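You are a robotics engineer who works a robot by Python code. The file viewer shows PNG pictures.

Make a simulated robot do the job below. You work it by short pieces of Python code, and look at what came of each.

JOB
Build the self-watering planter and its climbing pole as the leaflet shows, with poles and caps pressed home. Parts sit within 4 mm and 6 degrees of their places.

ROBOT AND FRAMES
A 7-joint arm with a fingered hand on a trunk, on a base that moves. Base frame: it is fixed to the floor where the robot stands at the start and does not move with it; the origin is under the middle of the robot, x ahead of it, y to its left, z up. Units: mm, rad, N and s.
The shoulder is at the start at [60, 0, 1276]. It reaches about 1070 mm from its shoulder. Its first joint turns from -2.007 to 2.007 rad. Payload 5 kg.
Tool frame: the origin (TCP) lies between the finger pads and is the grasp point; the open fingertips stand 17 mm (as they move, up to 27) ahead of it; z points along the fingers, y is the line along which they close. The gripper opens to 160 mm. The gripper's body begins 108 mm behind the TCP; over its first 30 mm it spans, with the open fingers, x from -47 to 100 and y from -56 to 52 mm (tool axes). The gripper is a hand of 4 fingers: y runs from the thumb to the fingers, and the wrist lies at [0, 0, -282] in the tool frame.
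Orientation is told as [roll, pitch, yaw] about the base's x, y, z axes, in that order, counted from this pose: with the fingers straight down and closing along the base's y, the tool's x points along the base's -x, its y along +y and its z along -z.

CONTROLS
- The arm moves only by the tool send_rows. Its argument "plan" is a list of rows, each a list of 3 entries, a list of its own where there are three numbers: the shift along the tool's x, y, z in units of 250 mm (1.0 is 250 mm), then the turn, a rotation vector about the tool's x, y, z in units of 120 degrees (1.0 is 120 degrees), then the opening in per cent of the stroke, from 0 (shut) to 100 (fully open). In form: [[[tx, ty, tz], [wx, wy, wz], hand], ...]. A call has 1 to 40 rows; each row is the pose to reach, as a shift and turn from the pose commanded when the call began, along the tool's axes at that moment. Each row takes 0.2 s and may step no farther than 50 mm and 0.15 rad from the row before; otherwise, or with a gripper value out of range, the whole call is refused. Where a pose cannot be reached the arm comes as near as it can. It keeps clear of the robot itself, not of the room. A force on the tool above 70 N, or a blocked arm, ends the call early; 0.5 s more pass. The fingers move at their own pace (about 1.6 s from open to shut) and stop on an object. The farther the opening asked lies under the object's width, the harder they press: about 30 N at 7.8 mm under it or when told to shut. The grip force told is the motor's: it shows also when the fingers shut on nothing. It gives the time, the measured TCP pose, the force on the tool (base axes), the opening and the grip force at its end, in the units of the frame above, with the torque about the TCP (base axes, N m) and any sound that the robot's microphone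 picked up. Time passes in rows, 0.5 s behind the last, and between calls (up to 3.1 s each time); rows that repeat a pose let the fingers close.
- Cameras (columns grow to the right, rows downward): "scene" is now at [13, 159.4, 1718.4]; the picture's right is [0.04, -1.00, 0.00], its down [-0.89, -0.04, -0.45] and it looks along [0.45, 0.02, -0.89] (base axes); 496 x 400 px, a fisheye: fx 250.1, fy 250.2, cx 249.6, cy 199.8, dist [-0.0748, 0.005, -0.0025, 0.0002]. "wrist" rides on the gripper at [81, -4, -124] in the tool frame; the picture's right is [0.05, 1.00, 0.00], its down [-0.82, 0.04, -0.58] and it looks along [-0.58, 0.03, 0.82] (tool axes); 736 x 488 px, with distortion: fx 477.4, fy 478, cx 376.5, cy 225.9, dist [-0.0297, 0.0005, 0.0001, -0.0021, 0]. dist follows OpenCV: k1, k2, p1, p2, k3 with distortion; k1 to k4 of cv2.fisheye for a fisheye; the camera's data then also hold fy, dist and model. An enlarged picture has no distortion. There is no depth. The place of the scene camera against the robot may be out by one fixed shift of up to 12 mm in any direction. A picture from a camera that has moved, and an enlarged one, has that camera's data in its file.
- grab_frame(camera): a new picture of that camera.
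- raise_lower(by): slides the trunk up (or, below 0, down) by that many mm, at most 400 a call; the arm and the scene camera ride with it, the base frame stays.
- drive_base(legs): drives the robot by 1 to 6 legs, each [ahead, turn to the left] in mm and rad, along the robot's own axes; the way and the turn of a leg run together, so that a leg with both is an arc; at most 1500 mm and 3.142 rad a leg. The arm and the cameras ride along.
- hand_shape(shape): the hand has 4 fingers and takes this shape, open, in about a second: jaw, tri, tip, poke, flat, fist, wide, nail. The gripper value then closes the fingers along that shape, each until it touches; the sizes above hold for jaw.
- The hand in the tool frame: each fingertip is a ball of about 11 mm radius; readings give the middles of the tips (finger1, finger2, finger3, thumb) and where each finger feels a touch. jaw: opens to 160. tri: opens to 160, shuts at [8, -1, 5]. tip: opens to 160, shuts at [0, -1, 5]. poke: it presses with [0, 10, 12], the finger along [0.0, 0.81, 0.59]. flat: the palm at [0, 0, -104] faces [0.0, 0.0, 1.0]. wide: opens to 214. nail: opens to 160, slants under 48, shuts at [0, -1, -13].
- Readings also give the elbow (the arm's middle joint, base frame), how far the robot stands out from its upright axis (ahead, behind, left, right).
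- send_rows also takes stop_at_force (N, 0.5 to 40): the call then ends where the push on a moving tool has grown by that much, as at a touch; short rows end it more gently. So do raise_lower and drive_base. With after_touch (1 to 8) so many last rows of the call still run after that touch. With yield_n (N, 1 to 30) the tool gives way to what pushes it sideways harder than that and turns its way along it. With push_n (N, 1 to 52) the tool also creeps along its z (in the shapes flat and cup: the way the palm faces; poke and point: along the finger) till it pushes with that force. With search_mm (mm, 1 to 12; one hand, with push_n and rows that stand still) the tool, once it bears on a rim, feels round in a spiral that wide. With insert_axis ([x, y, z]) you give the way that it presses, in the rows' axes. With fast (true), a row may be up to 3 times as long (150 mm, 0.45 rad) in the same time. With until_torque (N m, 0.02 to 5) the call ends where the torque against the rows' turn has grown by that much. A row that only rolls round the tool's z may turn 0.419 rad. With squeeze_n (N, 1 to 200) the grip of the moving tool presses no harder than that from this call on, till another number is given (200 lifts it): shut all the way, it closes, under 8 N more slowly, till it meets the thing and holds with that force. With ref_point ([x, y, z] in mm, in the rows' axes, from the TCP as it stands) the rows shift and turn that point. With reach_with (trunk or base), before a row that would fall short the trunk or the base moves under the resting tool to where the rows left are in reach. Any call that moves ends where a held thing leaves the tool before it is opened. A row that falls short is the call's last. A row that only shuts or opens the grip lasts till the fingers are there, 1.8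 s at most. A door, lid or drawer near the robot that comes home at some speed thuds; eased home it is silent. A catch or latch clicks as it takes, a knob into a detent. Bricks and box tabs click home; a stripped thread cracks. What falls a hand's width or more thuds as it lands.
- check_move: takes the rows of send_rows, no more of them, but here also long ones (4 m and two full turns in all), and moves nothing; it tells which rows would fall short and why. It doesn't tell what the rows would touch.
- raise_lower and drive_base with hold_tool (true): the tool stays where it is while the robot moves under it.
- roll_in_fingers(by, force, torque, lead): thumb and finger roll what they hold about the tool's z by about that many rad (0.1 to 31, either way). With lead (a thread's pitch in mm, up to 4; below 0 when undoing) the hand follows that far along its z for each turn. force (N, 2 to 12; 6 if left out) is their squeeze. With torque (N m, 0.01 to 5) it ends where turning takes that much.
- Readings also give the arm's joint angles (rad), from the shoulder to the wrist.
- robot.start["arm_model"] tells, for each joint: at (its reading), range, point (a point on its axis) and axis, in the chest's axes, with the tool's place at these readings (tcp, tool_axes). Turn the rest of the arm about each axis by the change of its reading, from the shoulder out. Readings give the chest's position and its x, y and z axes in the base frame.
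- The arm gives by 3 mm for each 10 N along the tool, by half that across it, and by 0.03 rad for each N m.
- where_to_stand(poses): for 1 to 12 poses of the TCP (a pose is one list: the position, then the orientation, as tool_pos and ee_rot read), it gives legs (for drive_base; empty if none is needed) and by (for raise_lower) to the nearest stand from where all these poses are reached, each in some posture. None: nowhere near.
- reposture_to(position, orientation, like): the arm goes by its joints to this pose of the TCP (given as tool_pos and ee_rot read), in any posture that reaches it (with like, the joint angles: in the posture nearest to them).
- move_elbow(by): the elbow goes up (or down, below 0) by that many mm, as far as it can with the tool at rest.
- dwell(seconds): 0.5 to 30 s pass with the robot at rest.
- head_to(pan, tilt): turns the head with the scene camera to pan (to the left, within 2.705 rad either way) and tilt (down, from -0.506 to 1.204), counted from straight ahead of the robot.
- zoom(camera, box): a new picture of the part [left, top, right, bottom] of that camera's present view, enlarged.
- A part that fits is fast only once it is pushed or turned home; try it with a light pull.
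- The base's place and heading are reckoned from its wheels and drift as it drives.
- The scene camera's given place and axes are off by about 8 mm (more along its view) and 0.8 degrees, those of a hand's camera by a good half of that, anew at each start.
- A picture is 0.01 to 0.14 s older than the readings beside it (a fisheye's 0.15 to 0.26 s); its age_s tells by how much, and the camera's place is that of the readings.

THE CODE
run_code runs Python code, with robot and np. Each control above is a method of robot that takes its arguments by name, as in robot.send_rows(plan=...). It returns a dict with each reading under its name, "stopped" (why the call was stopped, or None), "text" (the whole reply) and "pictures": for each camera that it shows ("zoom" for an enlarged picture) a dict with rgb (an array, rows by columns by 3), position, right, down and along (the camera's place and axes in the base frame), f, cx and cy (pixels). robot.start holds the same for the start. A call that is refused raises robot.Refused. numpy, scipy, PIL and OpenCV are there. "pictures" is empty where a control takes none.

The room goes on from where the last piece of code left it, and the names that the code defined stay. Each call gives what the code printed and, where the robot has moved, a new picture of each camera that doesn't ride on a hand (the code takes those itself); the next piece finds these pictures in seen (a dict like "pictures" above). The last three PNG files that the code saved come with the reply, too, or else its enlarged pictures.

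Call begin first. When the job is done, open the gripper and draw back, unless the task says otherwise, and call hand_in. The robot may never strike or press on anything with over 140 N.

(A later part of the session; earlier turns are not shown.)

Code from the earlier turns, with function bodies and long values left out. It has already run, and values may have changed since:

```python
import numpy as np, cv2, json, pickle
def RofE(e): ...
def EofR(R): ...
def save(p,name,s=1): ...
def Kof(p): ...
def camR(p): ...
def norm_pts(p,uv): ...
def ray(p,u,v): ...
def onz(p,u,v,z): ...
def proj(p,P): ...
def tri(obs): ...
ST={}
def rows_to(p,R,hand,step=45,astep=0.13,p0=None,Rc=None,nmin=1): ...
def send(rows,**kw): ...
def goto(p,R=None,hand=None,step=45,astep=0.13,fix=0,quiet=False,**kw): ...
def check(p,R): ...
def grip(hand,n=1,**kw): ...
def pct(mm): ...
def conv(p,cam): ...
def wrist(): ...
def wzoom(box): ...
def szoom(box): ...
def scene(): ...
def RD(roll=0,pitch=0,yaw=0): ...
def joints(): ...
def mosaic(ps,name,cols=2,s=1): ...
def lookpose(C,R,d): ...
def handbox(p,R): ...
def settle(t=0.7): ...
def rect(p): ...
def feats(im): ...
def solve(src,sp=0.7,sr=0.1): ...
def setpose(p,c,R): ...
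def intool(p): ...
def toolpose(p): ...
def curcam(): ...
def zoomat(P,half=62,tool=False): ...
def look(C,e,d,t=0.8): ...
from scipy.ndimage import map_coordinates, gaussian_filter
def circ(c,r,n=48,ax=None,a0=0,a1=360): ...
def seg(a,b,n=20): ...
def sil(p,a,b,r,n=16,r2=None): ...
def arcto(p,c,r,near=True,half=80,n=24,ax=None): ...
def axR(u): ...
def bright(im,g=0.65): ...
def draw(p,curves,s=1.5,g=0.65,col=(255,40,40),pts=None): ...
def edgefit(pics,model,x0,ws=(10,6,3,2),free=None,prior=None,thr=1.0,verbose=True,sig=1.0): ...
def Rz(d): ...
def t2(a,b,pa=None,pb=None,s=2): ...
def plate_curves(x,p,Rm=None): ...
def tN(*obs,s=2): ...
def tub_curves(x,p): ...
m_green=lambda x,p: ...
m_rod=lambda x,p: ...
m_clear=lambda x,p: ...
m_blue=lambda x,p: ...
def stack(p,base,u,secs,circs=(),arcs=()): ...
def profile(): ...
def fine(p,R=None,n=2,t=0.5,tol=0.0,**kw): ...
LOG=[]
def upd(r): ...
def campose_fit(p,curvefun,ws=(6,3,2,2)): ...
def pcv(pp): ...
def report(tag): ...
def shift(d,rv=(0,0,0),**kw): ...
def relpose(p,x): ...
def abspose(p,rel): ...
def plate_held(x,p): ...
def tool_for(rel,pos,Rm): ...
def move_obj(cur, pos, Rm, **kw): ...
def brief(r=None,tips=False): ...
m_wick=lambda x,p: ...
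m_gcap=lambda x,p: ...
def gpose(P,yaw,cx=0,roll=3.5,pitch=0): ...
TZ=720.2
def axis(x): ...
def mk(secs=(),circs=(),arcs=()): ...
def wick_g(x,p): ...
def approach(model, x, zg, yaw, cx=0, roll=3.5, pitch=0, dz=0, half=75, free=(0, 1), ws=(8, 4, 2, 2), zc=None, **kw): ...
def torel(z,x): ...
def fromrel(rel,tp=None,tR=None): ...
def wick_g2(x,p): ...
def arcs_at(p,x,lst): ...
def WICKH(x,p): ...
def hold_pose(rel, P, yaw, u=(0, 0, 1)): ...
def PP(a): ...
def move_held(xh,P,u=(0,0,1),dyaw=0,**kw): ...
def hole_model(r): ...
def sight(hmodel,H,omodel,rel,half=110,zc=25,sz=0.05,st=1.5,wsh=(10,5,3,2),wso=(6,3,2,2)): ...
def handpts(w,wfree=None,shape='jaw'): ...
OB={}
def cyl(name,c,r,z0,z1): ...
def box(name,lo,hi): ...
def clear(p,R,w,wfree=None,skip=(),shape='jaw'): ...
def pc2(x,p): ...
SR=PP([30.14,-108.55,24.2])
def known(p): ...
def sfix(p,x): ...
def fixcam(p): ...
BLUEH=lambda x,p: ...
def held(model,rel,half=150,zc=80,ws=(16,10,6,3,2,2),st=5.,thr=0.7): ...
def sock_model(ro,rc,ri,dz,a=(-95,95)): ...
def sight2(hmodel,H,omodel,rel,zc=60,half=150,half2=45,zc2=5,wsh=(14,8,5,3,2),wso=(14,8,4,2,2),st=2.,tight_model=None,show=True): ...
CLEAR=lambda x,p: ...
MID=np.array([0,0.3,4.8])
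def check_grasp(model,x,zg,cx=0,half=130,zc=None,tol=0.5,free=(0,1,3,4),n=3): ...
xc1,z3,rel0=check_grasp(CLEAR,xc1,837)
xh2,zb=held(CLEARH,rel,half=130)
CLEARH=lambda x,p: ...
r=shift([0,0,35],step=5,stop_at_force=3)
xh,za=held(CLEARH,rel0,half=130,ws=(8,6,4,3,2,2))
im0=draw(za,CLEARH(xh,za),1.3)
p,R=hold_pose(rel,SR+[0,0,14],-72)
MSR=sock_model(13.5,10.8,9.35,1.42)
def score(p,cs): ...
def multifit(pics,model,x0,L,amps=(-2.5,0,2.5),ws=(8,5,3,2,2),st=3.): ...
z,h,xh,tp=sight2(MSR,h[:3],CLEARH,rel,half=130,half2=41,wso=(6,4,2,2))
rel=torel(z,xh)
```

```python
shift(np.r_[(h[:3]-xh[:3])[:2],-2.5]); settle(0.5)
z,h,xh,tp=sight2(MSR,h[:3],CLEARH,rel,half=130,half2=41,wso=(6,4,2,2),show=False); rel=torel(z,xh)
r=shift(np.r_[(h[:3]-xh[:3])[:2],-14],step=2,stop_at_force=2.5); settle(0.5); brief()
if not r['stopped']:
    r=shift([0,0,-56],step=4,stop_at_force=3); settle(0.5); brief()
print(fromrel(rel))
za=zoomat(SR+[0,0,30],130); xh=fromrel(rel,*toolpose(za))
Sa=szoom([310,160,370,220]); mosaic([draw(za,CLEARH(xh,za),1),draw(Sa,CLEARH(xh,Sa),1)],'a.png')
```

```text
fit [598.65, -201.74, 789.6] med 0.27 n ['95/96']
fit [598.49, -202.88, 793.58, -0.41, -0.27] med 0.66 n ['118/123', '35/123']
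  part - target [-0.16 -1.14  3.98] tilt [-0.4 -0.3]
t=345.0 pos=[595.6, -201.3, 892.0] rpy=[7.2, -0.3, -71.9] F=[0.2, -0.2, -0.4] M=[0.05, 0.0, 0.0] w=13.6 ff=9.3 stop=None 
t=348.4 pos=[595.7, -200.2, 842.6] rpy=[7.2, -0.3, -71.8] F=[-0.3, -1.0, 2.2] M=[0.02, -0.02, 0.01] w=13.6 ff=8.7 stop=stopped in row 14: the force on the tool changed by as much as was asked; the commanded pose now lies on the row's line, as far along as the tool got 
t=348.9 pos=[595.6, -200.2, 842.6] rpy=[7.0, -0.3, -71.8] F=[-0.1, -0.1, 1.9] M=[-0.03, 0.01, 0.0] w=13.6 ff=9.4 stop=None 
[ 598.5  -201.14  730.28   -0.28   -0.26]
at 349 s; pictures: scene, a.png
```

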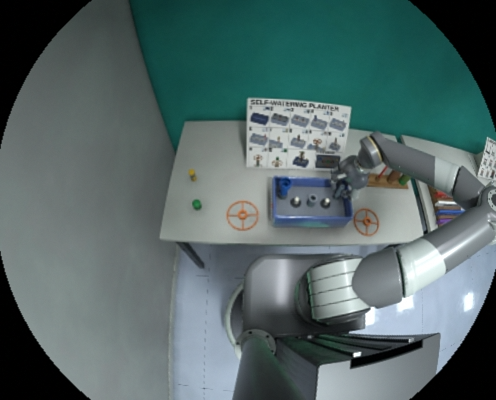

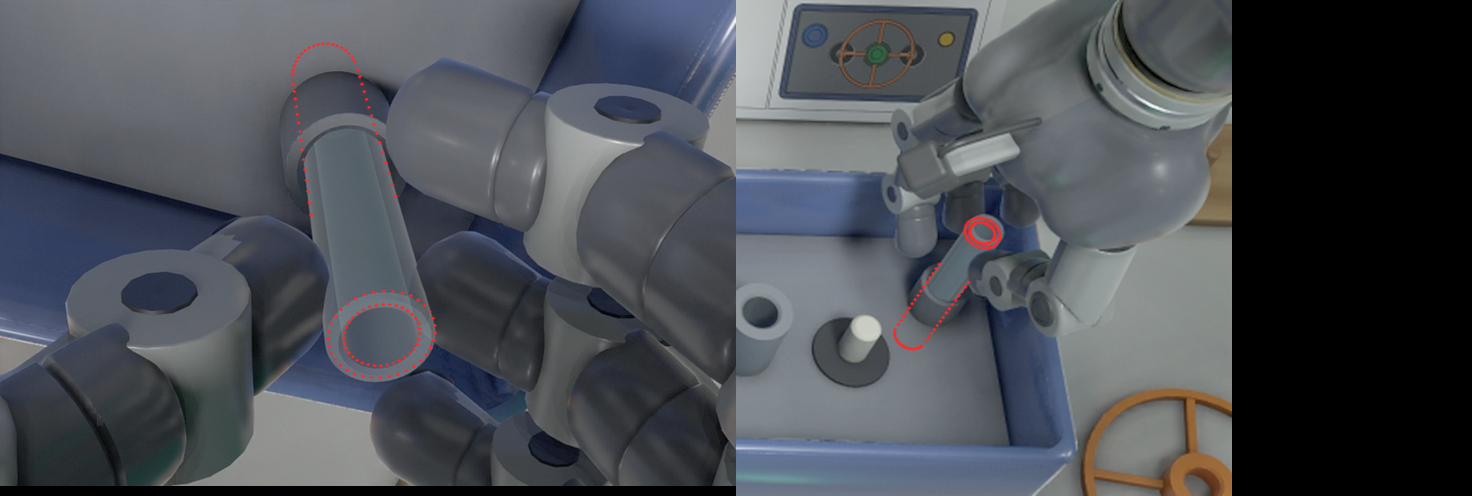

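```python
shift([0,0,0.6]); grip(pct(28),n=2); shift([0,0,30],step=10,stop_at_force=3); shift([0,0,30],step=15); settle(0.5); brief()
cyl('clear',SR,9,790,849)
TUBETOP=lambda x,p: stack(p,x[:3],axis(x),[(64,110,8.87)],circs=[(118.3,8.87),(118.3,6.3)])
za=zoomat(SR+[0,0,40],70); xct=edgefit([za],TUBETOP,np.r_[SR[:2],730.3,0,0],ws=(10,5,3,2),free=[0,1,3,4]); im0=draw(za,TUBETOP(xct,za),1)
ROD=lambda x,p: stack(p,x[:3],axis(x),[(28,120,5.03)],arcs=[(135.7,5.03,False)])
xr=np.array([717.6,-443.3,730,0,0])
for yw in (-45,-60,-72,-90):
    p,R=gpose([xr[0],xr[1],859],yw,roll=8.5); print(yw,clear(p,R,32,skip=('rod',)),clear(p,R,8,0,skip=('rod',)))
MID=np.array([-1.0,0.3,4.8])
p,R=gpose([xr[0],xr[1],859],-72,roll=8.5)
goto(np.r_[ST['p'][:2],1000],R,quiet=True,hand=pct(32)); goto(p+[0,0,140],R,quiet=True); goto(p+[0,0,45],R,step=25,stop_at_force=3); settle(); joints()
z1=zoomat([xr[0],xr[1],810],120); xr1=edgefit([z1],ROD,xr,ws=(10,6,3,2),free=[0,1,3,4]); mosaic([im0,draw(z1,ROD(xr1,z1),1)],'a.png')
```

```text
t=350.8 pos=[595.6, -200.3, 842.5] rpy=[7.0, -0.3, -71.8] F=[0.1, 0.1, 0.4] M=[0.01, 0.01, 0.01] w=28.3 ff=0.0 stop=None tips=[[29.9, 25.2, 6.3], [0.0, 23.6, 6.3], [-30.5, 24.0, 6.0], [0.6, -26.4, 3.9]] 
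t=353.9 pos=[595.5, -199.4, 903.5] rpy=[7.1, -0.2, -71.9] F=[-0.4, -0.2, -0.0] M=[0.01, 0.03, -0.01] w=27.2 ff=0.0 stop=None 
fit [597.76, -197.65, 730.3, 1.25, -1.98] med 0.46 n ['86/104']
-45 [('brown', 16.9), ('brownS', 29.5)] [('brown', 17.6), ('brownS', 29.0)]
-60 [('brown', 29.1), ('brownS', 42.1)] [('brown', 24.6), ('brownS', 37.6)]
-72 [('brown', 29.7), ('brownS', 42.7)] [('brown', 18.7), ('brownS', 31.7)]
-90 [('brown', 17.5), ('brownS', 30.5)] [('brown', 12.0), ('brownS', 25.0)]
t=361.7 pos=[716.4, -440.9, 905.7] rpy=[8.4, 0.2, -72.1] F=[0.3, 0.1, -0.6] M=[0.01, -0.0, -0.01] w=30.7 ff=0.0 stop=None 
q [1.382, 1.189, 1.21, 1.456, -1.452, 1.356, -0.78] elbow [ 295. -395. 1280.] chest [ 134.3  -43.8 1149.6]
fit [710.69, -431.43, 730.0, 3.45, -5.61] med 0.3 n ['46/49']
at 362 s; pictures: scene, a.png
```

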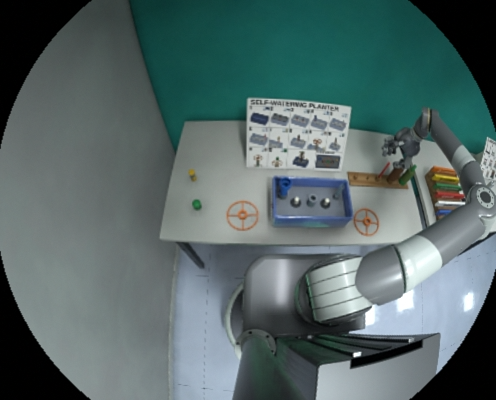

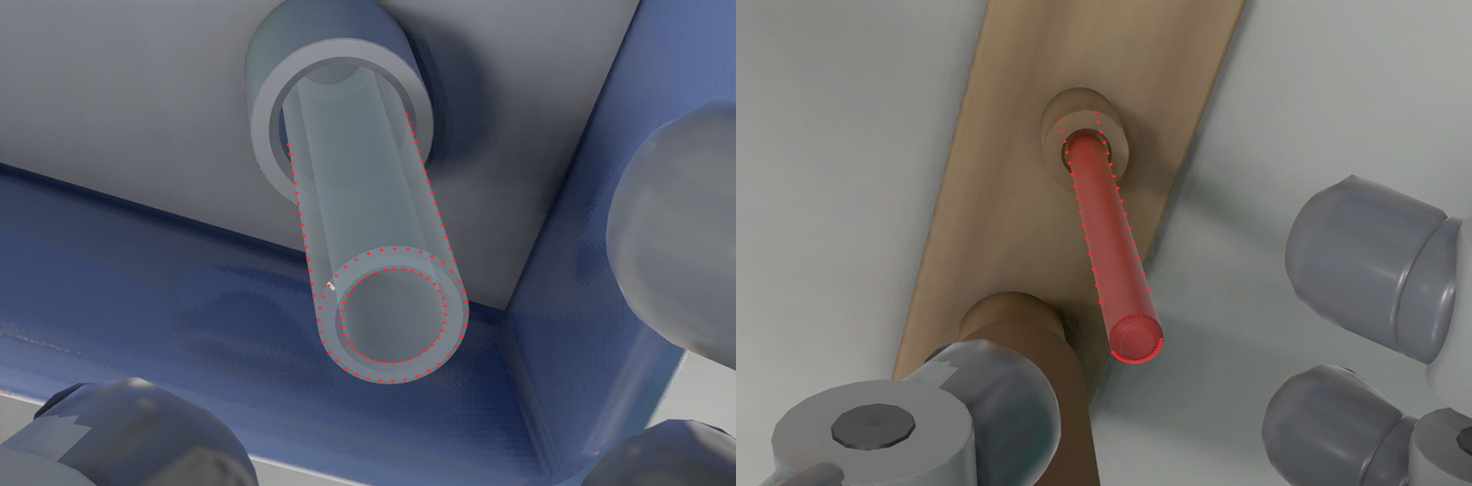

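```python
RODS=lambda x,p: stack(p,x[:3],axis(x),[(35,120,5.03)],arcs=[(135.7,5.03,False),(24,12.25,True),(0,12.25,True)])
xr1,z1=approach(RODS,xr,859,-72,roll=8.5,half=120,zc=810,ws=(10,6,3,2),free=(0,1,3,4),dz=10,stop_at_force=3,step=10)
xr1,z2=approach(RODS,xr1,859,-72,roll=8.5,half=130,zc=815,ws=(10,6,3,2),free=(0,1,3,4),stop_at_force=3,step=5)
xr1,z3,rel0=check_grasp(RODS,xr1,859,half=140,zc=820); print(xr1,rel0)
save(draw(z3,RODS(xr1,z3),1.5),'a.png')
```

```text
fit [718.39, -444.02, 730.0, -0.03, 0.01] med 0.4 n ['84/87']
 tool err [  0.5  -2.5 -32.7] part in tool [-3.6 -6.2 47. ]
t=364.7 pos=[717.4, -444.2, 874.1] rpy=[8.4, 0.2, -72.1] F=[0.1, -0.2, 0.0] M=[0.03, 0.01, 0.02] w=30.7 ff=0.0 stop=None 
fit [717.99, -443.7, 730.0, 0.13, -0.1] med 0.41 n ['84/87']
 tool err [-0.6  1.1 -9.8] part in tool [ 0.2 -1.4 14.4]
t=366.2 pos=[715.4, -443.8, 864.8] rpy=[8.8, -0.5, -72.1] F=[0.2, -0.2, -0.1] M=[0.0, 0.04, -0.03] w=30.7 ff=0.1 stop=None 
  grasp point in tool [-0.57  1.03  4.93]
  grasp point in tool [-0.33  0.31  4.16]
  grasp point in tool [-1.99 -0.03  6.06]
[ 717.31 -443.97  730.      0.26   -0.26] (array([ -0.26, -19.98, 133.5 ]), array([-0.01,  0.15, -0.99]))
at 368 s; pictures: scene, a.png
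```

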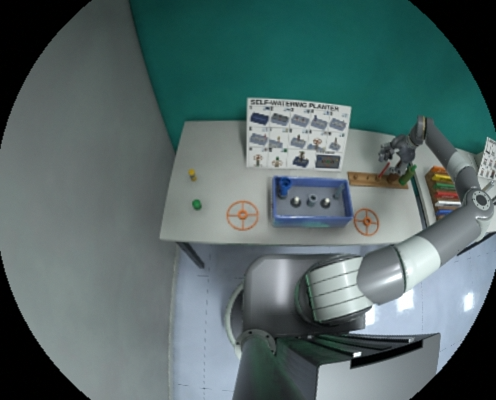

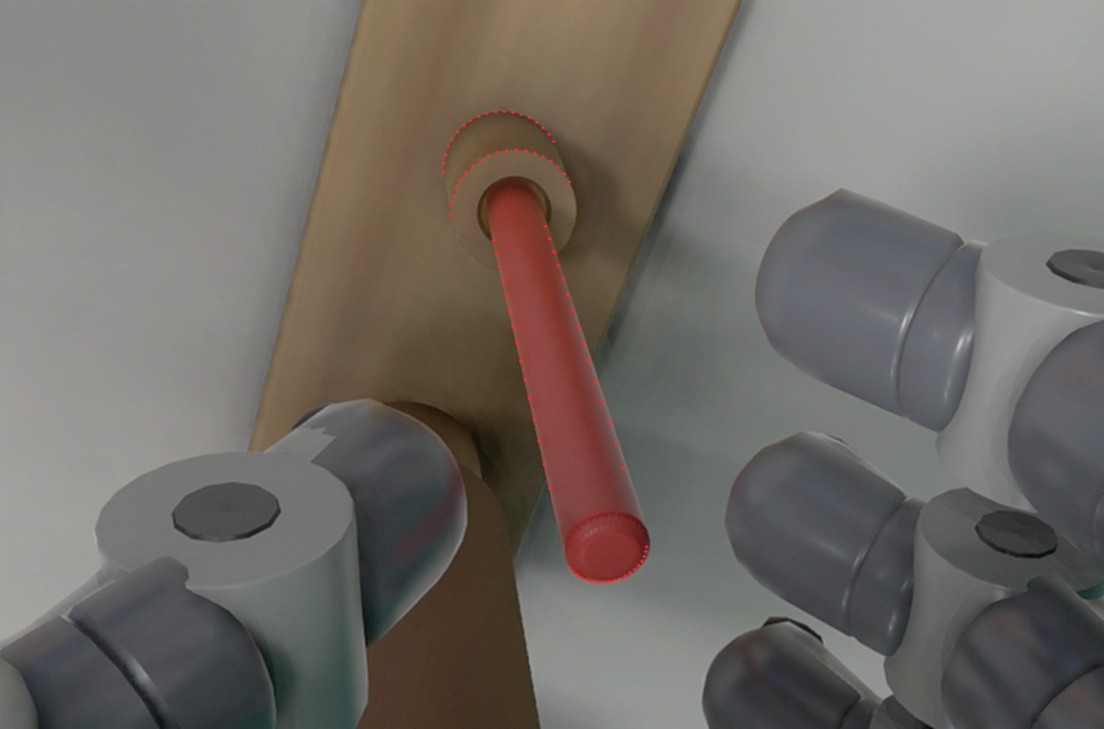

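```python
grip(pct(17)); grip(0,n=4,squeeze_n=8); settle(0.7); brief(tips=True)
r=shift([0,0,10],step=3,stop_at_force=3); settle(0.5); brief(tips=True)
r=shift([0,0,30],step=5,stop_at_force=3); settle(0.5); brief(tips=True)
RODH=lambda x,p: stack(p,x[:3],axis(x),[(3,95,5.03)],arcs=[(135.7,5.03,False),(0.3,5.03,True)])
rel0=(rel0[0]+[0.5,0,-0.8],rel0[1])
za=zoomat(fromrel(rel0)[:3]+[0,0,85],140); xh=fromrel(rel0,*toolpose(za))
save(draw(za,RODH(xh,za),1.6),'a.png')
```

```text
t=369.5 pos=[717.1, -442.7, 865.3] rpy=[8.8, -0.5, -72.1] F=[-0.3, 0.1, -0.0] M=[-0.04, 0.0, 0.02] w=18.1 ff=0.1 stop=None tips=[[30.0, 19.1, 5.9], [-0.1, 18.6, 6.2], [-29.6, 18.9, 5.5], [0.8, -18.0, 3.4]] 
t=371.2 pos=[717.1, -442.7, 865.3] rpy=[8.8, -0.5, -72.1] F=[0.1, 0.0, 0.1] M=[-0.01, 0.0, 0.0] w=3.4 ff=8.0 stop=None tips=[[30.2, 4.2, 5.2], [0.4, 15.0, 6.0], [-29.8, 6.3, 5.1], [-0.2, -14.8, 2.6]] {'touch': [None, [1.8, 7.5, 4.4], None, [-0.8, -4.5, 5.2]]}
t=371.9 pos=[717.1, -442.7, 865.3] rpy=[8.8, -0.5, -72.1] F=[0.0, 0.1, -0.0] M=[-0.03, -0.0, 0.0] w=2.4 ff=7.7 stop=None tips=[[29.8, 3.8, 4.6], [0.5, 14.7, 7.0], [-30.4, 4.8, 4.5], [0.3, -13.9, 2.9]] {'touch': [None, [0.8, 7.6, 5.4], None, [-1.1, -4.1, 4.7]]}
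t=373.7 pos=[715.0, -442.1, 873.4] rpy=[8.8, -0.5, -72.1] F=[-0.6, -0.4, 0.6] M=[0.0, 0.0, 0.0] w=2.4 ff=8.3 stop=None tips=[[29.8, 3.8, 4.6], [0.5, 14.7, 7.0], [-30.4, 4.8, 4.5], [0.3, -13.9, 2.9]] {'touch': [None, [1.0, 7.2, 5.2], None, [-0.7, -4.4, 5.8]]}
t=376.1 pos=[715.3, -442.4, 903.0] rpy=[8.8, -0.5, -72.1] F=[-0.3, 0.0, -0.1] M=[0.02, -0.02, 0.0] w=2.4 ff=8.0 stop=None tips=[[29.8, 3.8, 4.6], [0.5, 14.7, 7.0], [-30.4, 4.8, 4.5], [0.3, -13.9, 2.9]] {'touch': [None, [1.5, 6.9, 5.2], None, [-0.9, -3.7, 4.7]]}
at 376 s; pictures: scene, a.png
```

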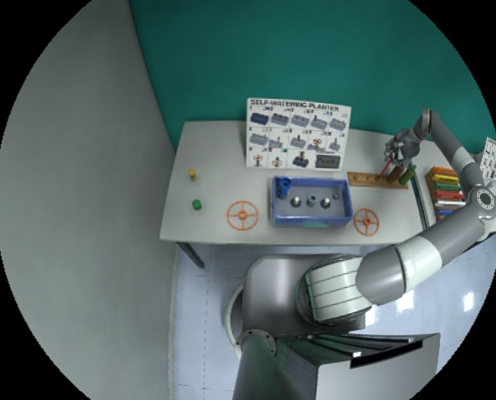

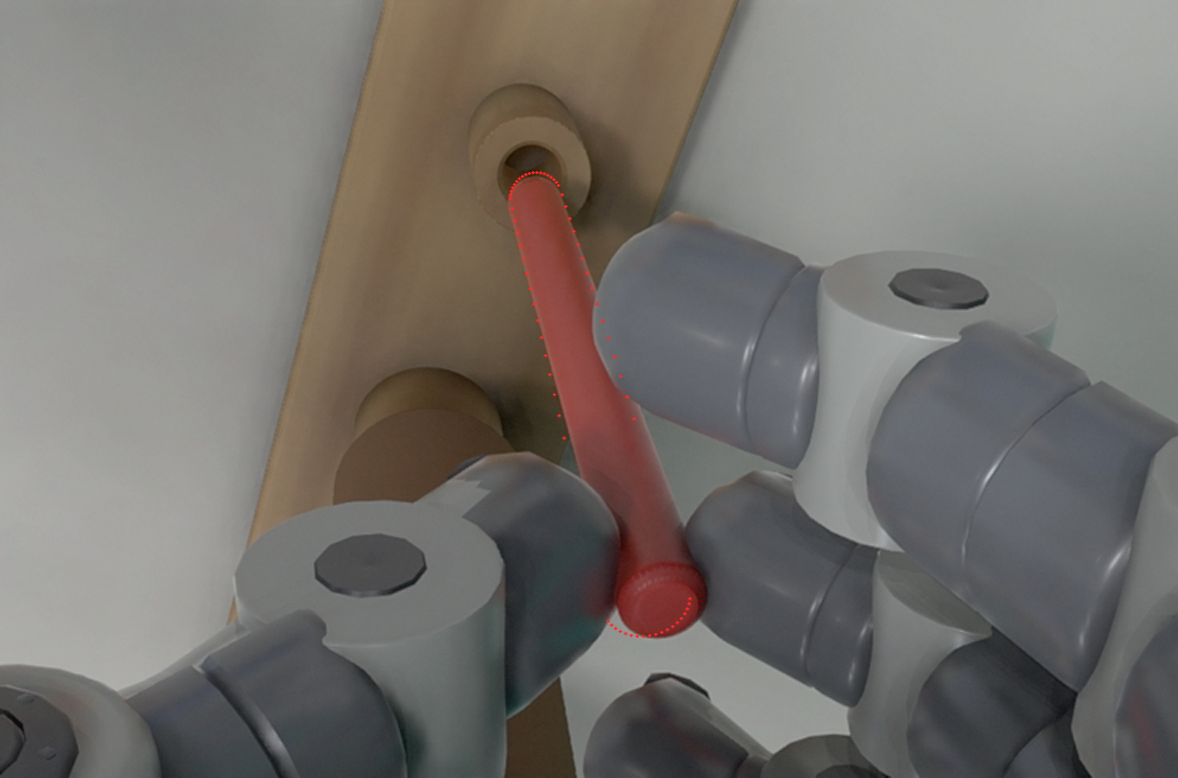

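```python
def RODH(x,p):
    b=np.array(x[:3]);u=axis(x)
    return sil(p,b+u*3,b+u*35,5.03,10)+[sil(p,b+u*38,b+u*90,5.03,12)[0]]+arcs_at(p,x,[(135.7,5.03,100,260),(0.3,5.03,-75,75)])
xh=edgefit([za],RODH,xh,ws=(14,8,4,2,2),free=[0,1,3,4]); rel=torel(za,xh); print(rel); save(draw(za,RODH(xh,za),1.2),'b.png')
shift([0,0,110],step=20)
TT=xct[:3]+axis(xct)*118.3; print(TT)
p,R=hold_pose(rel,TT+[0,0,35],-72); goto(p,R,step=20,quiet=True)
p,R=hold_pose(rel,TT+[0,0,12],-72); goto(p,R,step=10,stop_at_force=3); settle(); joints()
MT=lambda x,p: arcs_at(p,np.r_[x[:3],0,0],[(0,8.87,-120,120),(0,6.3,-110,110)])
z,h,xh,tp=sight2(MT,TT,RODH,rel,half=135,zc=85,half2=41,wso=(10,6,4,2,2))
```

```text
fit [716.41, -443.93, 768.63, 1.12, 0.15] med 0.36 n ['88/88']
(array([ -0.5 , -20.42, 132.64]), array([-0.01,  0.17, -0.99]))
[ 600.34 -201.74  848.5 ]
t=382.3 pos=[599.1, -198.0, 993.9] rpy=[10.1, -0.8, -72.1] F=[1.1, -0.1, -0.2] M=[-0.01, -0.02, 0.01] w=2.4 ff=8.2 stop=None 
q [1.686, 0.89, 1.618, 2.239, -1.36, 1.203, -0.168] elbow [ 198. -343. 1395.] chest [ 134.1  -43.7 1148.7]
fit [600.35, -201.24, 848.5] med 0.9 n ['54/78']
fit [604.48, -199.31, 860.65, -0.91, 0.14] med 0.45 n ['88/88', '43/88']
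  part - target [ 4.13  1.93 12.15] tilt [-0.9  0.1]
at 383 s; pictures: scene, b.png, a.png
```

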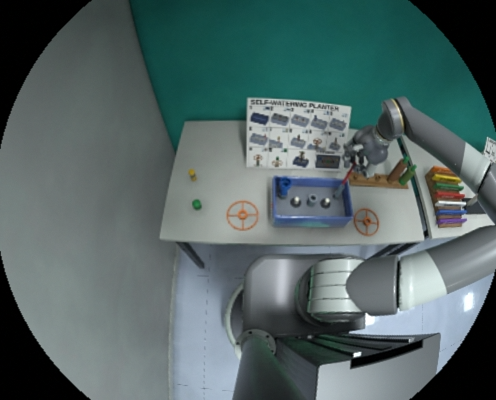

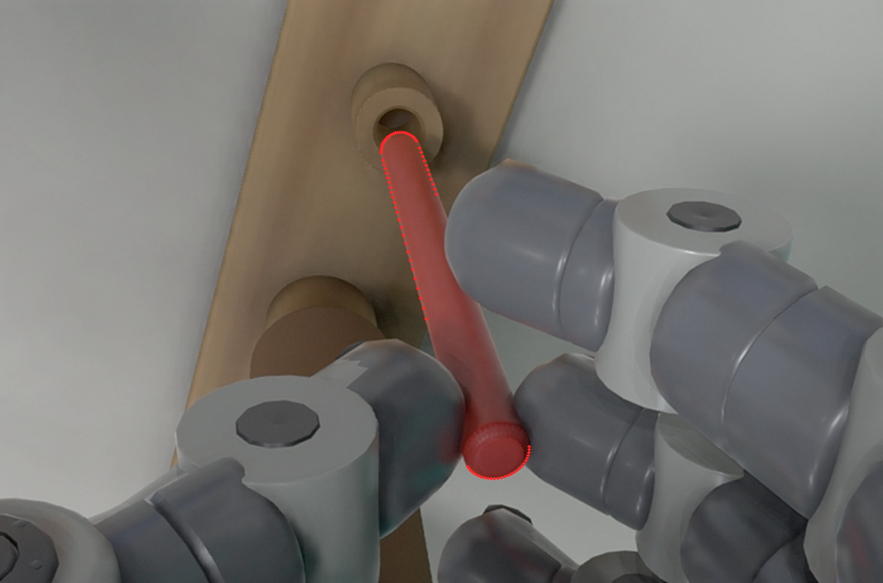

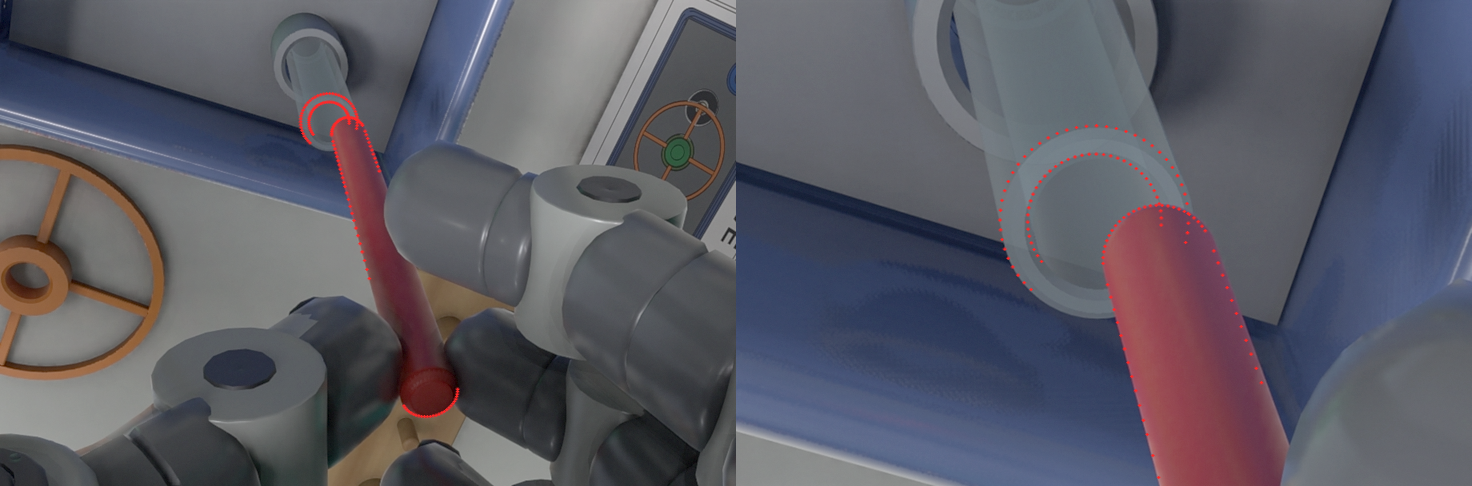

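```python
MT=lambda x,p: arcs_at(p,np.r_[x[:3],0,0],[(0,8.97,-85,120),(0,6.5,-80,110)])
rel=torel(z,xh)
move_held(xh,h[:3]+[0,0,7],tp=tp); settle(0.7)
z,h,xh,tp=sight2(MT,h[:3],RODH,rel,half=135,zc=85,half2=41,wso=(10,6,4,2,2),wsh=(10,6,3,2),show=False); rel=torel(z,xh)
shift(np.r_[(h[:3]-xh[:3])[:2],h[2]+3.5-xh[2]]); settle(0.7)
z,h,xh,tp=sight2(MT,h[:3],RODH,rel,half=135,zc=85,half2=41,wso=(10,6,4,2,2),wsh=(10,6,3,2)); rel=torel(z,xh)
u,v=proj(scene(),h[:3])[0]; Sa=szoom([u-21,v-21,u+21,v+21]); save(draw(Sa,RODH(xh,Sa)[:2],1.6),'b.png')
```

```text
fit [599.72, -201.48, 848.5] med 0.67 n ['55/67']
fit [598.45, -200.37, 855.72, -0.16, -0.52] med 0.5 n ['71/88', '27/88']
  part - target [-1.27  1.1   7.22] tilt [-0.2 -0.5]
fit [600.31, -201.28, 848.5] med 1.06 n ['53/67']
fit [598.49, -198.62, 853.14, 0.52, -1.66] med 0.6 n ['79/88', '42/88']
  part - target [-1.81  2.66  4.63] tilt [ 0.5 -1.7]
at 386 s; pictures: scene, a.png, b.png
```

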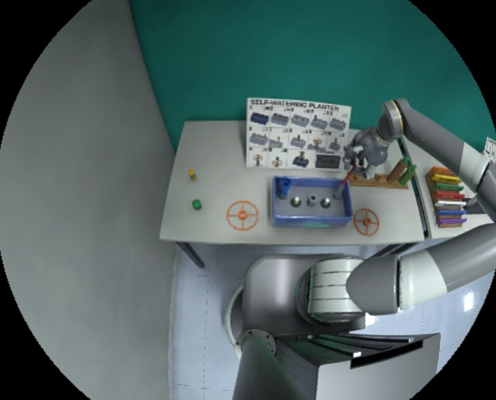

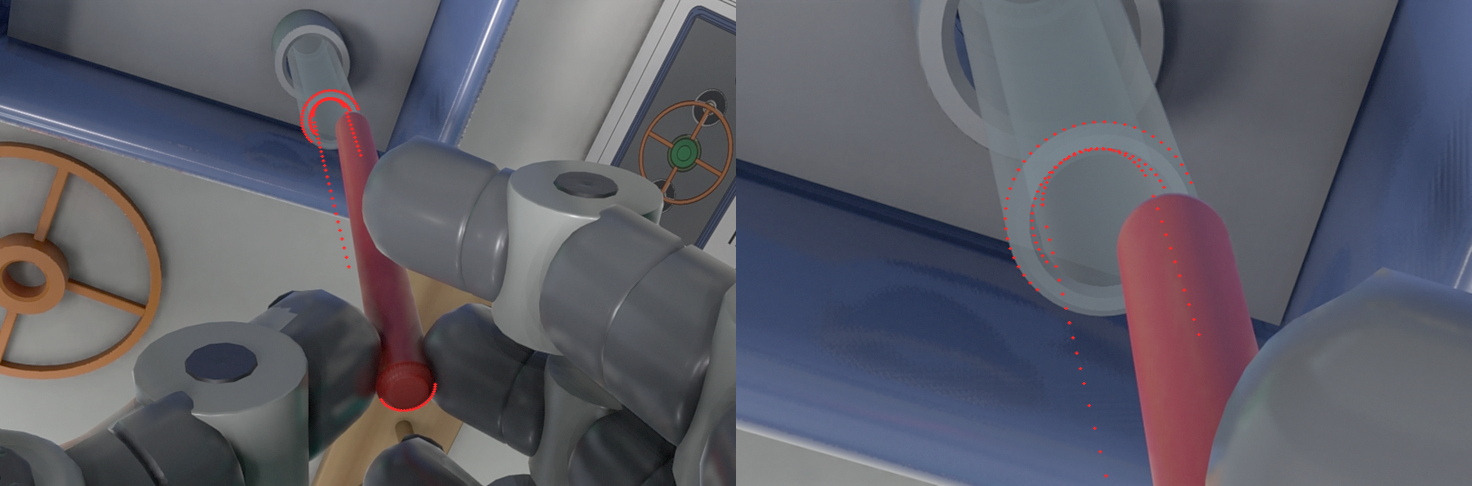

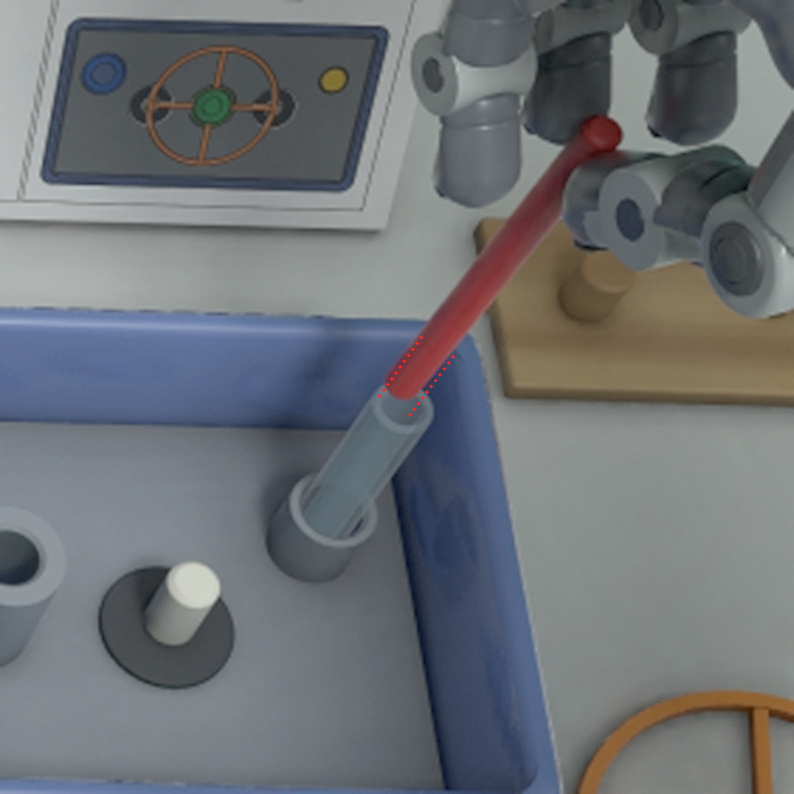

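```python
for l in LOG[-8:]: print(l)
def red_init(z,rel):
    im=z['rgb'].astype(float); m=(im[...,0]>1.45*im[...,1])&(im[...,0]>1.2*im[...,2])&(im[...,0]>40)&(im[...,1]<1.35*im[...,2])
    n_,lab,st_,_=cv2.connectedComponentsWithStats(m.astype(np.uint8)); k=1+np.argmax(st_[1:,4]); ys,xs=np.nonzero(lab==k)
    x0=fromrel(rel,*toolpose(z)); y0=ys.min(); rr=5.03*z['f']/np.linalg.norm(x0[:3]-z['position'])*1.03
    u=xs[ys<y0+rr].mean(); b=onz(z,u,y0+rr,x0[2]); top=x0[:3]+axis(x0)*135.7; d=top-b
    return np.r_[b,np.degrees(np.arctan2(d[:2],d[2]))]
def rodsight(show=True):
    global rel
    z=zoomat(TT+[0,0,85],135); zz=zoomat(TT+[0,0,5],41); setpose(zz,z['position'],camR(z)); tp,tR=toolpose(z)
    h=edgefit([zz],MT,TT,ws=(14,8,4,2),free=[0,1],thr=0.5,verbose=False)
    x0=red_init(z,rel); x=edgefit([z,zz],RODH,x0,ws=(10,6,3,2),free=[0,1,3,4],verbose=False); rel=torel(z,x)
    print('  part - target',(x[:3]-h[:3]).round(2),'tilt',x[3:5].round(1),'rel',rel[0].round(1),'top in tool',(rel[0]+rel[1]*135.7).round(1))
    if show: mosaic([draw(z,RODH(x,z)+MT(h,z),1),draw(zz,RODH(x,zz)+MT(h,zz),1)],'a.png')
    return z,h,x,tp
brief(tips=True); rodsight(); settle(2); brief(tips=True); z,h,xh,tp=rodsight()
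```

```text
(377.7, [716.8, -443.5, 1012.3], [-0.9, -0.7, -0.4], 2.4, None)
(380.8, [596.0, -203.7, 1019.6], [-0.5, -0.3, -0.8], 2.4, None)
(382.3, [599.1, -198.0, 993.9], [1.1, -0.1, -0.2], 2.4, None)
(383.0, [598.8, -198.1, 993.9], [-0.4, 0.3, -0.5], 2.4, None)
(383.7, [595.6, -201.2, 990.1], [0.5, -0.2, -0.8], 1.4, None)
(384.4, [595.7, -201.1, 990.0], [0.1, 0.1, 0.7], 1.4, None)
(384.8, [596.9, -201.0, 986.9], [-0.8, -0.3, 0.4], 1.4, None)
(385.5, [596.9, -200.8, 987.2], [0.5, 0.6, -0.6], 1.4, None)
t=385.5 pos=[596.9, -200.8, 987.2] rpy=[9.5, -0.5, -72.1] F=[-0.1, -0.3, 0.1] M=[0.01, -0.03, 0.01] w=1.4 ff=7.9 stop=None tips=[[30.1, 2.6, 4.8], [0.9, 13.8, 5.8], [-30.4, 4.8, 4.5], [-0.6, -14.9, 4.6]] {'touch': [None, [0.7, 5.7, 5.5], None, [-1.7, -4.0, 4.5]]}
  part - target [6.01 0.82 4.63] tilt [-2.9 -0.9] rel [ -0.6 -13.6 133.8] top in tool [-1.7  1.5 -1.1]
t=387.5 pos=[596.8, -200.8, 987.2] rpy=[9.5, -0.5, -72.1] F=[0.0, -0.2, -0.3] M=[-0.03, 0.02, -0.03] w=1.4 ff=8.0 stop=None tips=[[30.1, 2.6, 4.8], [0.9, 13.8, 5.8], [-30.4, 4.8, 4.5], [-0.6, -14.9, 4.6]] {'touch': [None, [0.4, 5.2, 5.3], None, [-1.6, -4.5, 5.6]]}
  part - target [5.99 0.81 4.63] tilt [-2.9 -0.9] rel [ -0.6 -13.6 133.8] top in tool [-1.8  1.5 -1.1]
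at 388 s; pictures: scene, a.png
```

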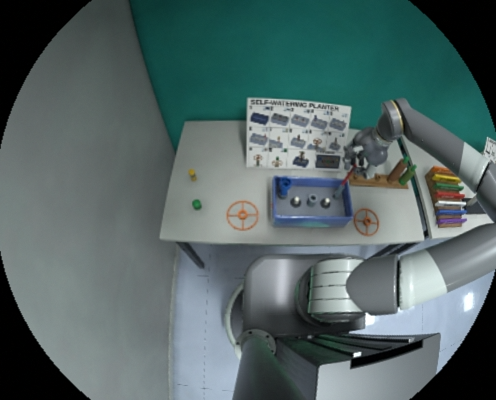

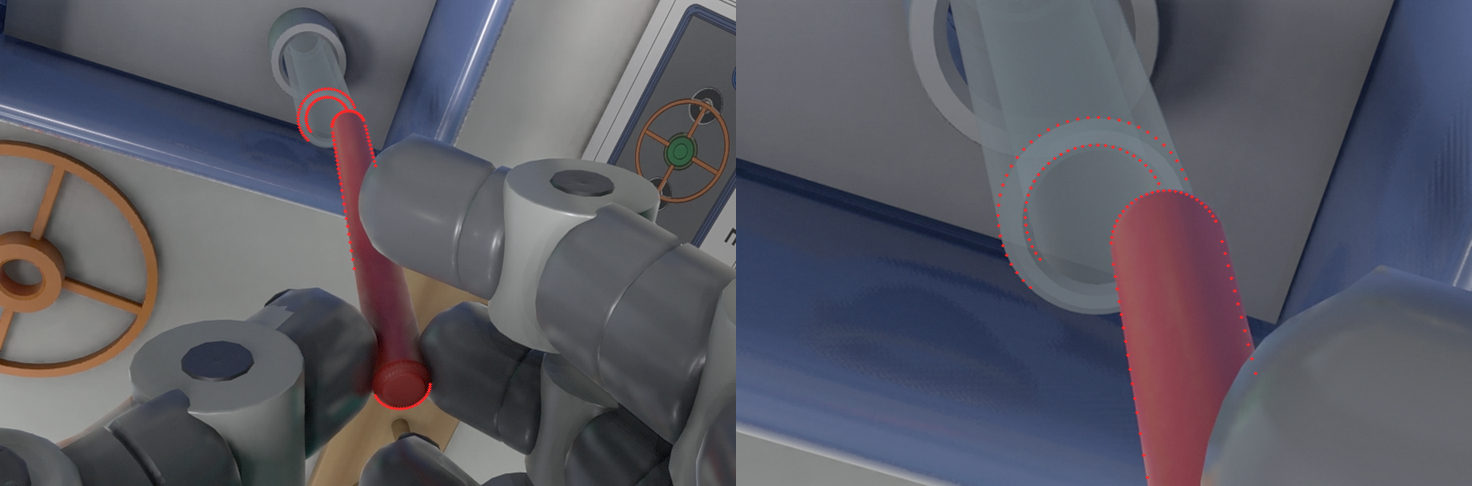

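```python
move_held(xh,h[:3]+[0,0,4.5],tp=tp,step=3); settle(0.7); brief()
z,h,xh,tp=rodsight()
if np.linalg.norm((h[:3]-xh[:3])[:2])>0.5:
    shift(np.r_[(h[:3]-xh[:3])[:2],h[2]+3-xh[2]]); settle(0.7); brief()
    z,h,xh,tp=rodsight()
```

```text
t=388.9 pos=[598.0, -200.0, 987.0] rpy=[6.5, -0.3, -72.1] F=[-0.1, 0.3, -0.2] M=[-0.02, 0.02, 0.03] w=0.9 ff=7.8 stop=None 
  part - target [-0.41  0.38  3.39] tilt [ 0.5 -0. ] rel [ -0.8 -14.4 133.7] top in tool [-1.8  1.9 -1. ]
t=389.9 pos=[598.0, -200.0, 987.0] rpy=[6.5, -0.3, -72.1] F=[0.2, 0.4, -0.2] M=[-0.01, -0.01, 0.0] w=0.9 ff=7.5 stop=None 
  part - target [-0.27  0.29  3.39] tilt [ 0.5 -0. ] rel [ -0.8 -14.4 133.7] top in tool [-1.8  1.9 -1. ]
at 390 s; pictures: scene, a.png
```

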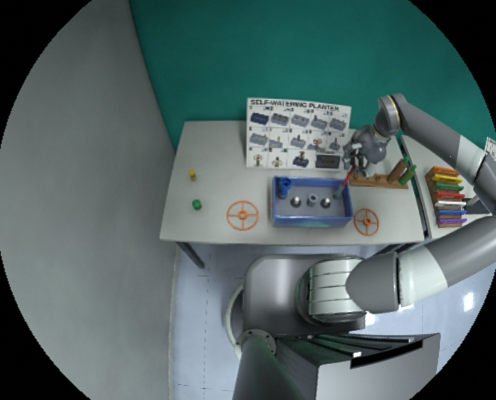

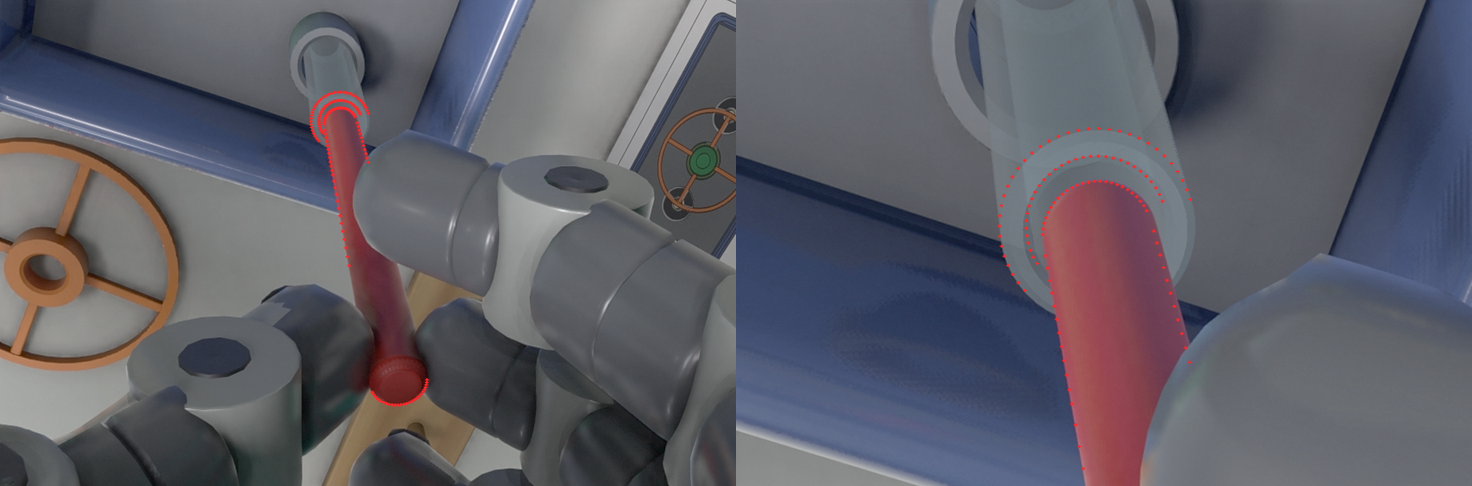

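```python
r=shift([0.2,-0.2,-9],step=2,stop_at_force=2); brief()
if not r['stopped']: r=shift([0,0,-16],step=3,stop_at_force=2); settle(0.5); brief(tips=True)
z=zoomat(TT+[0,0,60],135); zz=zoomat(TT+[0,0,0],45); xh=fromrel(rel,*toolpose(z))
mosaic([draw(z,RODH(xh,z),1),bright(zz['rgb'])],'a.png')
```

```text
t=391.4 pos=[598.7, -199.9, 977.4] rpy=[6.4, -0.1, -72.1] F=[0.3, 0.4, -0.1] M=[-0.02, -0.0, 0.01] w=0.9 ff=7.8 stop=None 
t=393.6 pos=[598.1, -200.5, 960.4] rpy=[6.4, -0.1, -72.0] F=[-0.2, 0.2, 0.1] M=[0.0, 0.01, 0.01] w=0.9 ff=7.9 stop=None tips=[[30.1, 2.6, 4.8], [0.0, 13.9, 6.9], [-29.9, 3.5, 4.8], [-0.6, -14.9, 4.6]] {'touch': [None, [-0.6, 5.3, 5.6], None, [-0.4, -2.9, 5.0]]}
at 394 s; pictures: scene, a.png
```

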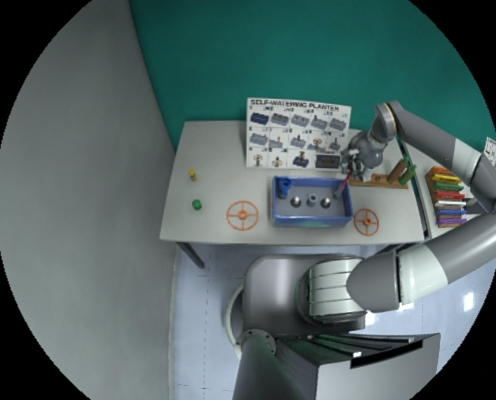

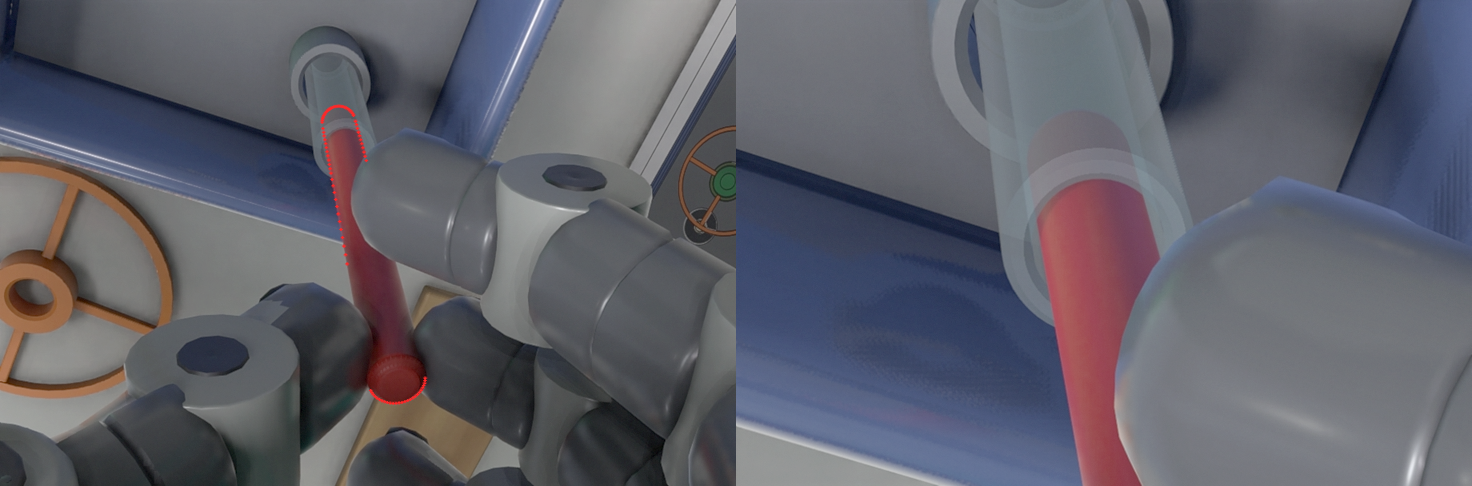

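```python
r=shift([0,0,-60],step=5,stop_at_force=2); settle(0.5); brief()
if not r['stopped']:
    xh=fromrel(rel); d=TT[:2]-(xh[:3]+axis(xh)*128)[:2]; print(d)
    r=shift(np.r_[np.clip(d,-1,1)*0.6,-39],step=3,stop_at_force=2); settle(0.5); brief(tips=True)
print(fromrel(rel))
z=zoomat(TT+[0,0,-10],110)
u,v=proj(scene(),TT)[0]; Sa=szoom([u-25,v-25,u+25,v+25]); mosaic([bright(z['rgb']),bright(Sa['rgb'])],'a.png')
```

```text
t=397.2 pos=[598.6, -201.2, 901.5] rpy=[6.4, -0.2, -72.1] F=[-0.4, -0.1, -0.2] M=[0.01, -0.0, -0.02] w=0.9 ff=7.7 stop=None 
[-0.43  0.63]
t=400.6 pos=[598.2, -201.4, 866.8] rpy=[6.4, -0.2, -72.1] F=[0.3, -1.1, 0.7] M=[0.02, 0.0, 0.0] w=0.8 ff=8.5 stop=stopped in row 14: the force on the tool changed by as much as was asked; the commanded pose now lies on the row's line, as far along as the tool got 
t=401.1 pos=[598.2, -201.4, 866.8] rpy=[6.4, -0.2, -72.0] F=[-0.2, -0.2, 1.5] M=[0.0, 0.01, -0.02] w=0.8 ff=7.7 stop=None tips=[[30.1, 2.6, 4.8], [0.0, 13.9, 6.9], [-29.9, 3.5, 4.8], [0.3, -14.0, 4.0]] {'touch': [None, [-0.7, 6.4, 5.6], None, [-0.4, -3.7, 4.6]]}
[ 599.09 -202.6   732.34    0.58    0.02]
at 401 s; pictures: scene, a.png
```

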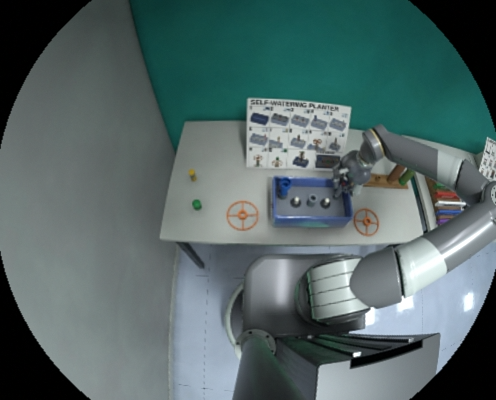

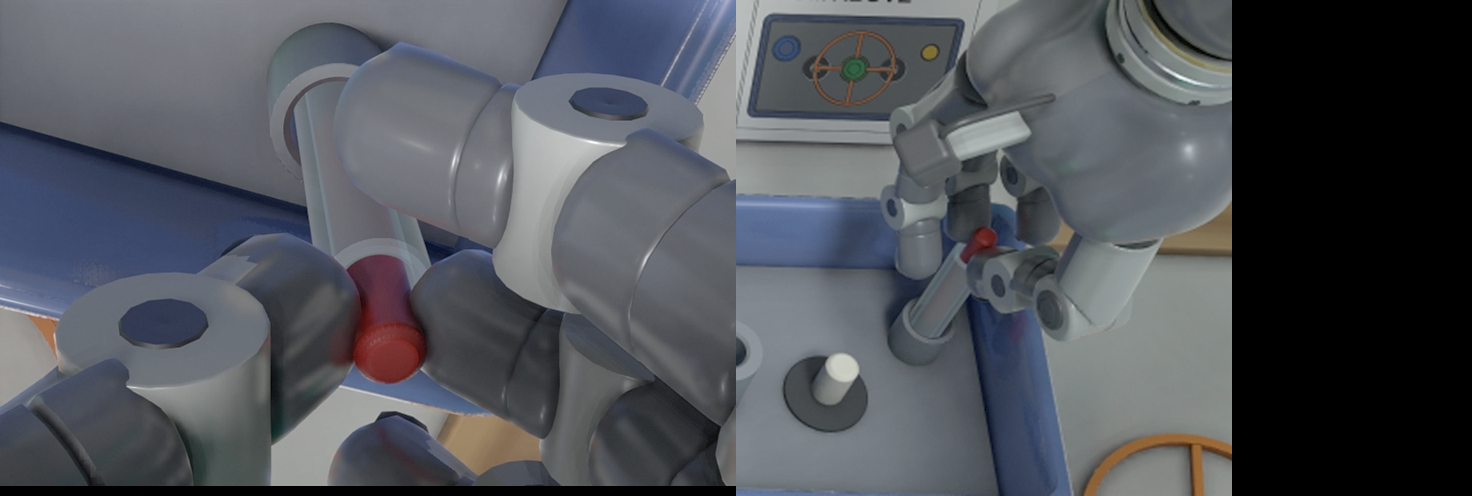

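```python
shift([0,0,0.5]); grip(pct(22),n=2); shift([0,0,25],step=8,stop_at_force=3); shift([0,0,30],step=15,hand=pct(70)); settle(0.5); brief()
cyl('clear',SR,9,790,867); del OB['rod']
G1=zoomat(TT+[0,0,0],50)
goto([600,-150,990],RD(0,0,-40),quiet=True)
look(TT,(0,-5,0),230); G2=zoomat(TT,50)
mosaic([bright(G1['rgb']),bright(G2['rgb'])],'a.png')
goto([560,-100,1000],RD(),quiet=True)
YC=np.array([689.7,379,TZ])
look(YC+[0,0,28],(0,-20,0),250); Y1=zoomat(YC+[0,0,28],50); joints()
save(bright(Y1['rgb']),'b.png',1.6)
```

```text
t=402.9 pos=[597.6, -201.9, 867.3] rpy=[6.4, -0.2, -72.1] F=[-0.0, 0.0, -0.0] M=[0.0, -0.02, 0.02] w=21.8 ff=0.0 stop=None tips=[[29.5, 20.7, 5.4], [-0.4, 22.0, 7.1], [-29.7, 21.2, 5.9], [-0.6, -24.2, 4.1]] 
t=405.7 pos=[596.7, -200.4, 921.3] rpy=[6.4, -0.2, -72.0] F=[-0.2, -0.5, -0.0] M=[-0.0, 0.02, 0.0] w=69.4 ff=0.0 stop=None 
box [ 429. -310.  879.] [ 595. -103. 1078.]
t=409.6 pos=[542.3, -203.1, 908.2] rpy=[0.3, -5.0, 0.2] F=[0.1, -0.2, 0.3] M=[0.01, -0.04, -0.02] w=69.5 ff=0.0 stop=None 
box [452. 270. 749.] [657. 477. 976.]
t=414.6 pos=[604.1, 375.6, 803.8] rpy=[0.1, -19.8, -0.5] F=[0.1, 0.2, 0.0] M=[-0.03, -0.0, 0.01] w=69.6 ff=0.0 stop=None 
q [-0.168, 1.152, 1.005, 1.855, -1.986, 1.246, 0.096] elbow [ 546.   52. 1287.] chest [ 134.1  -43.5 1150.1]
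at 415 s; pictures: scene, a.png, b.png
```

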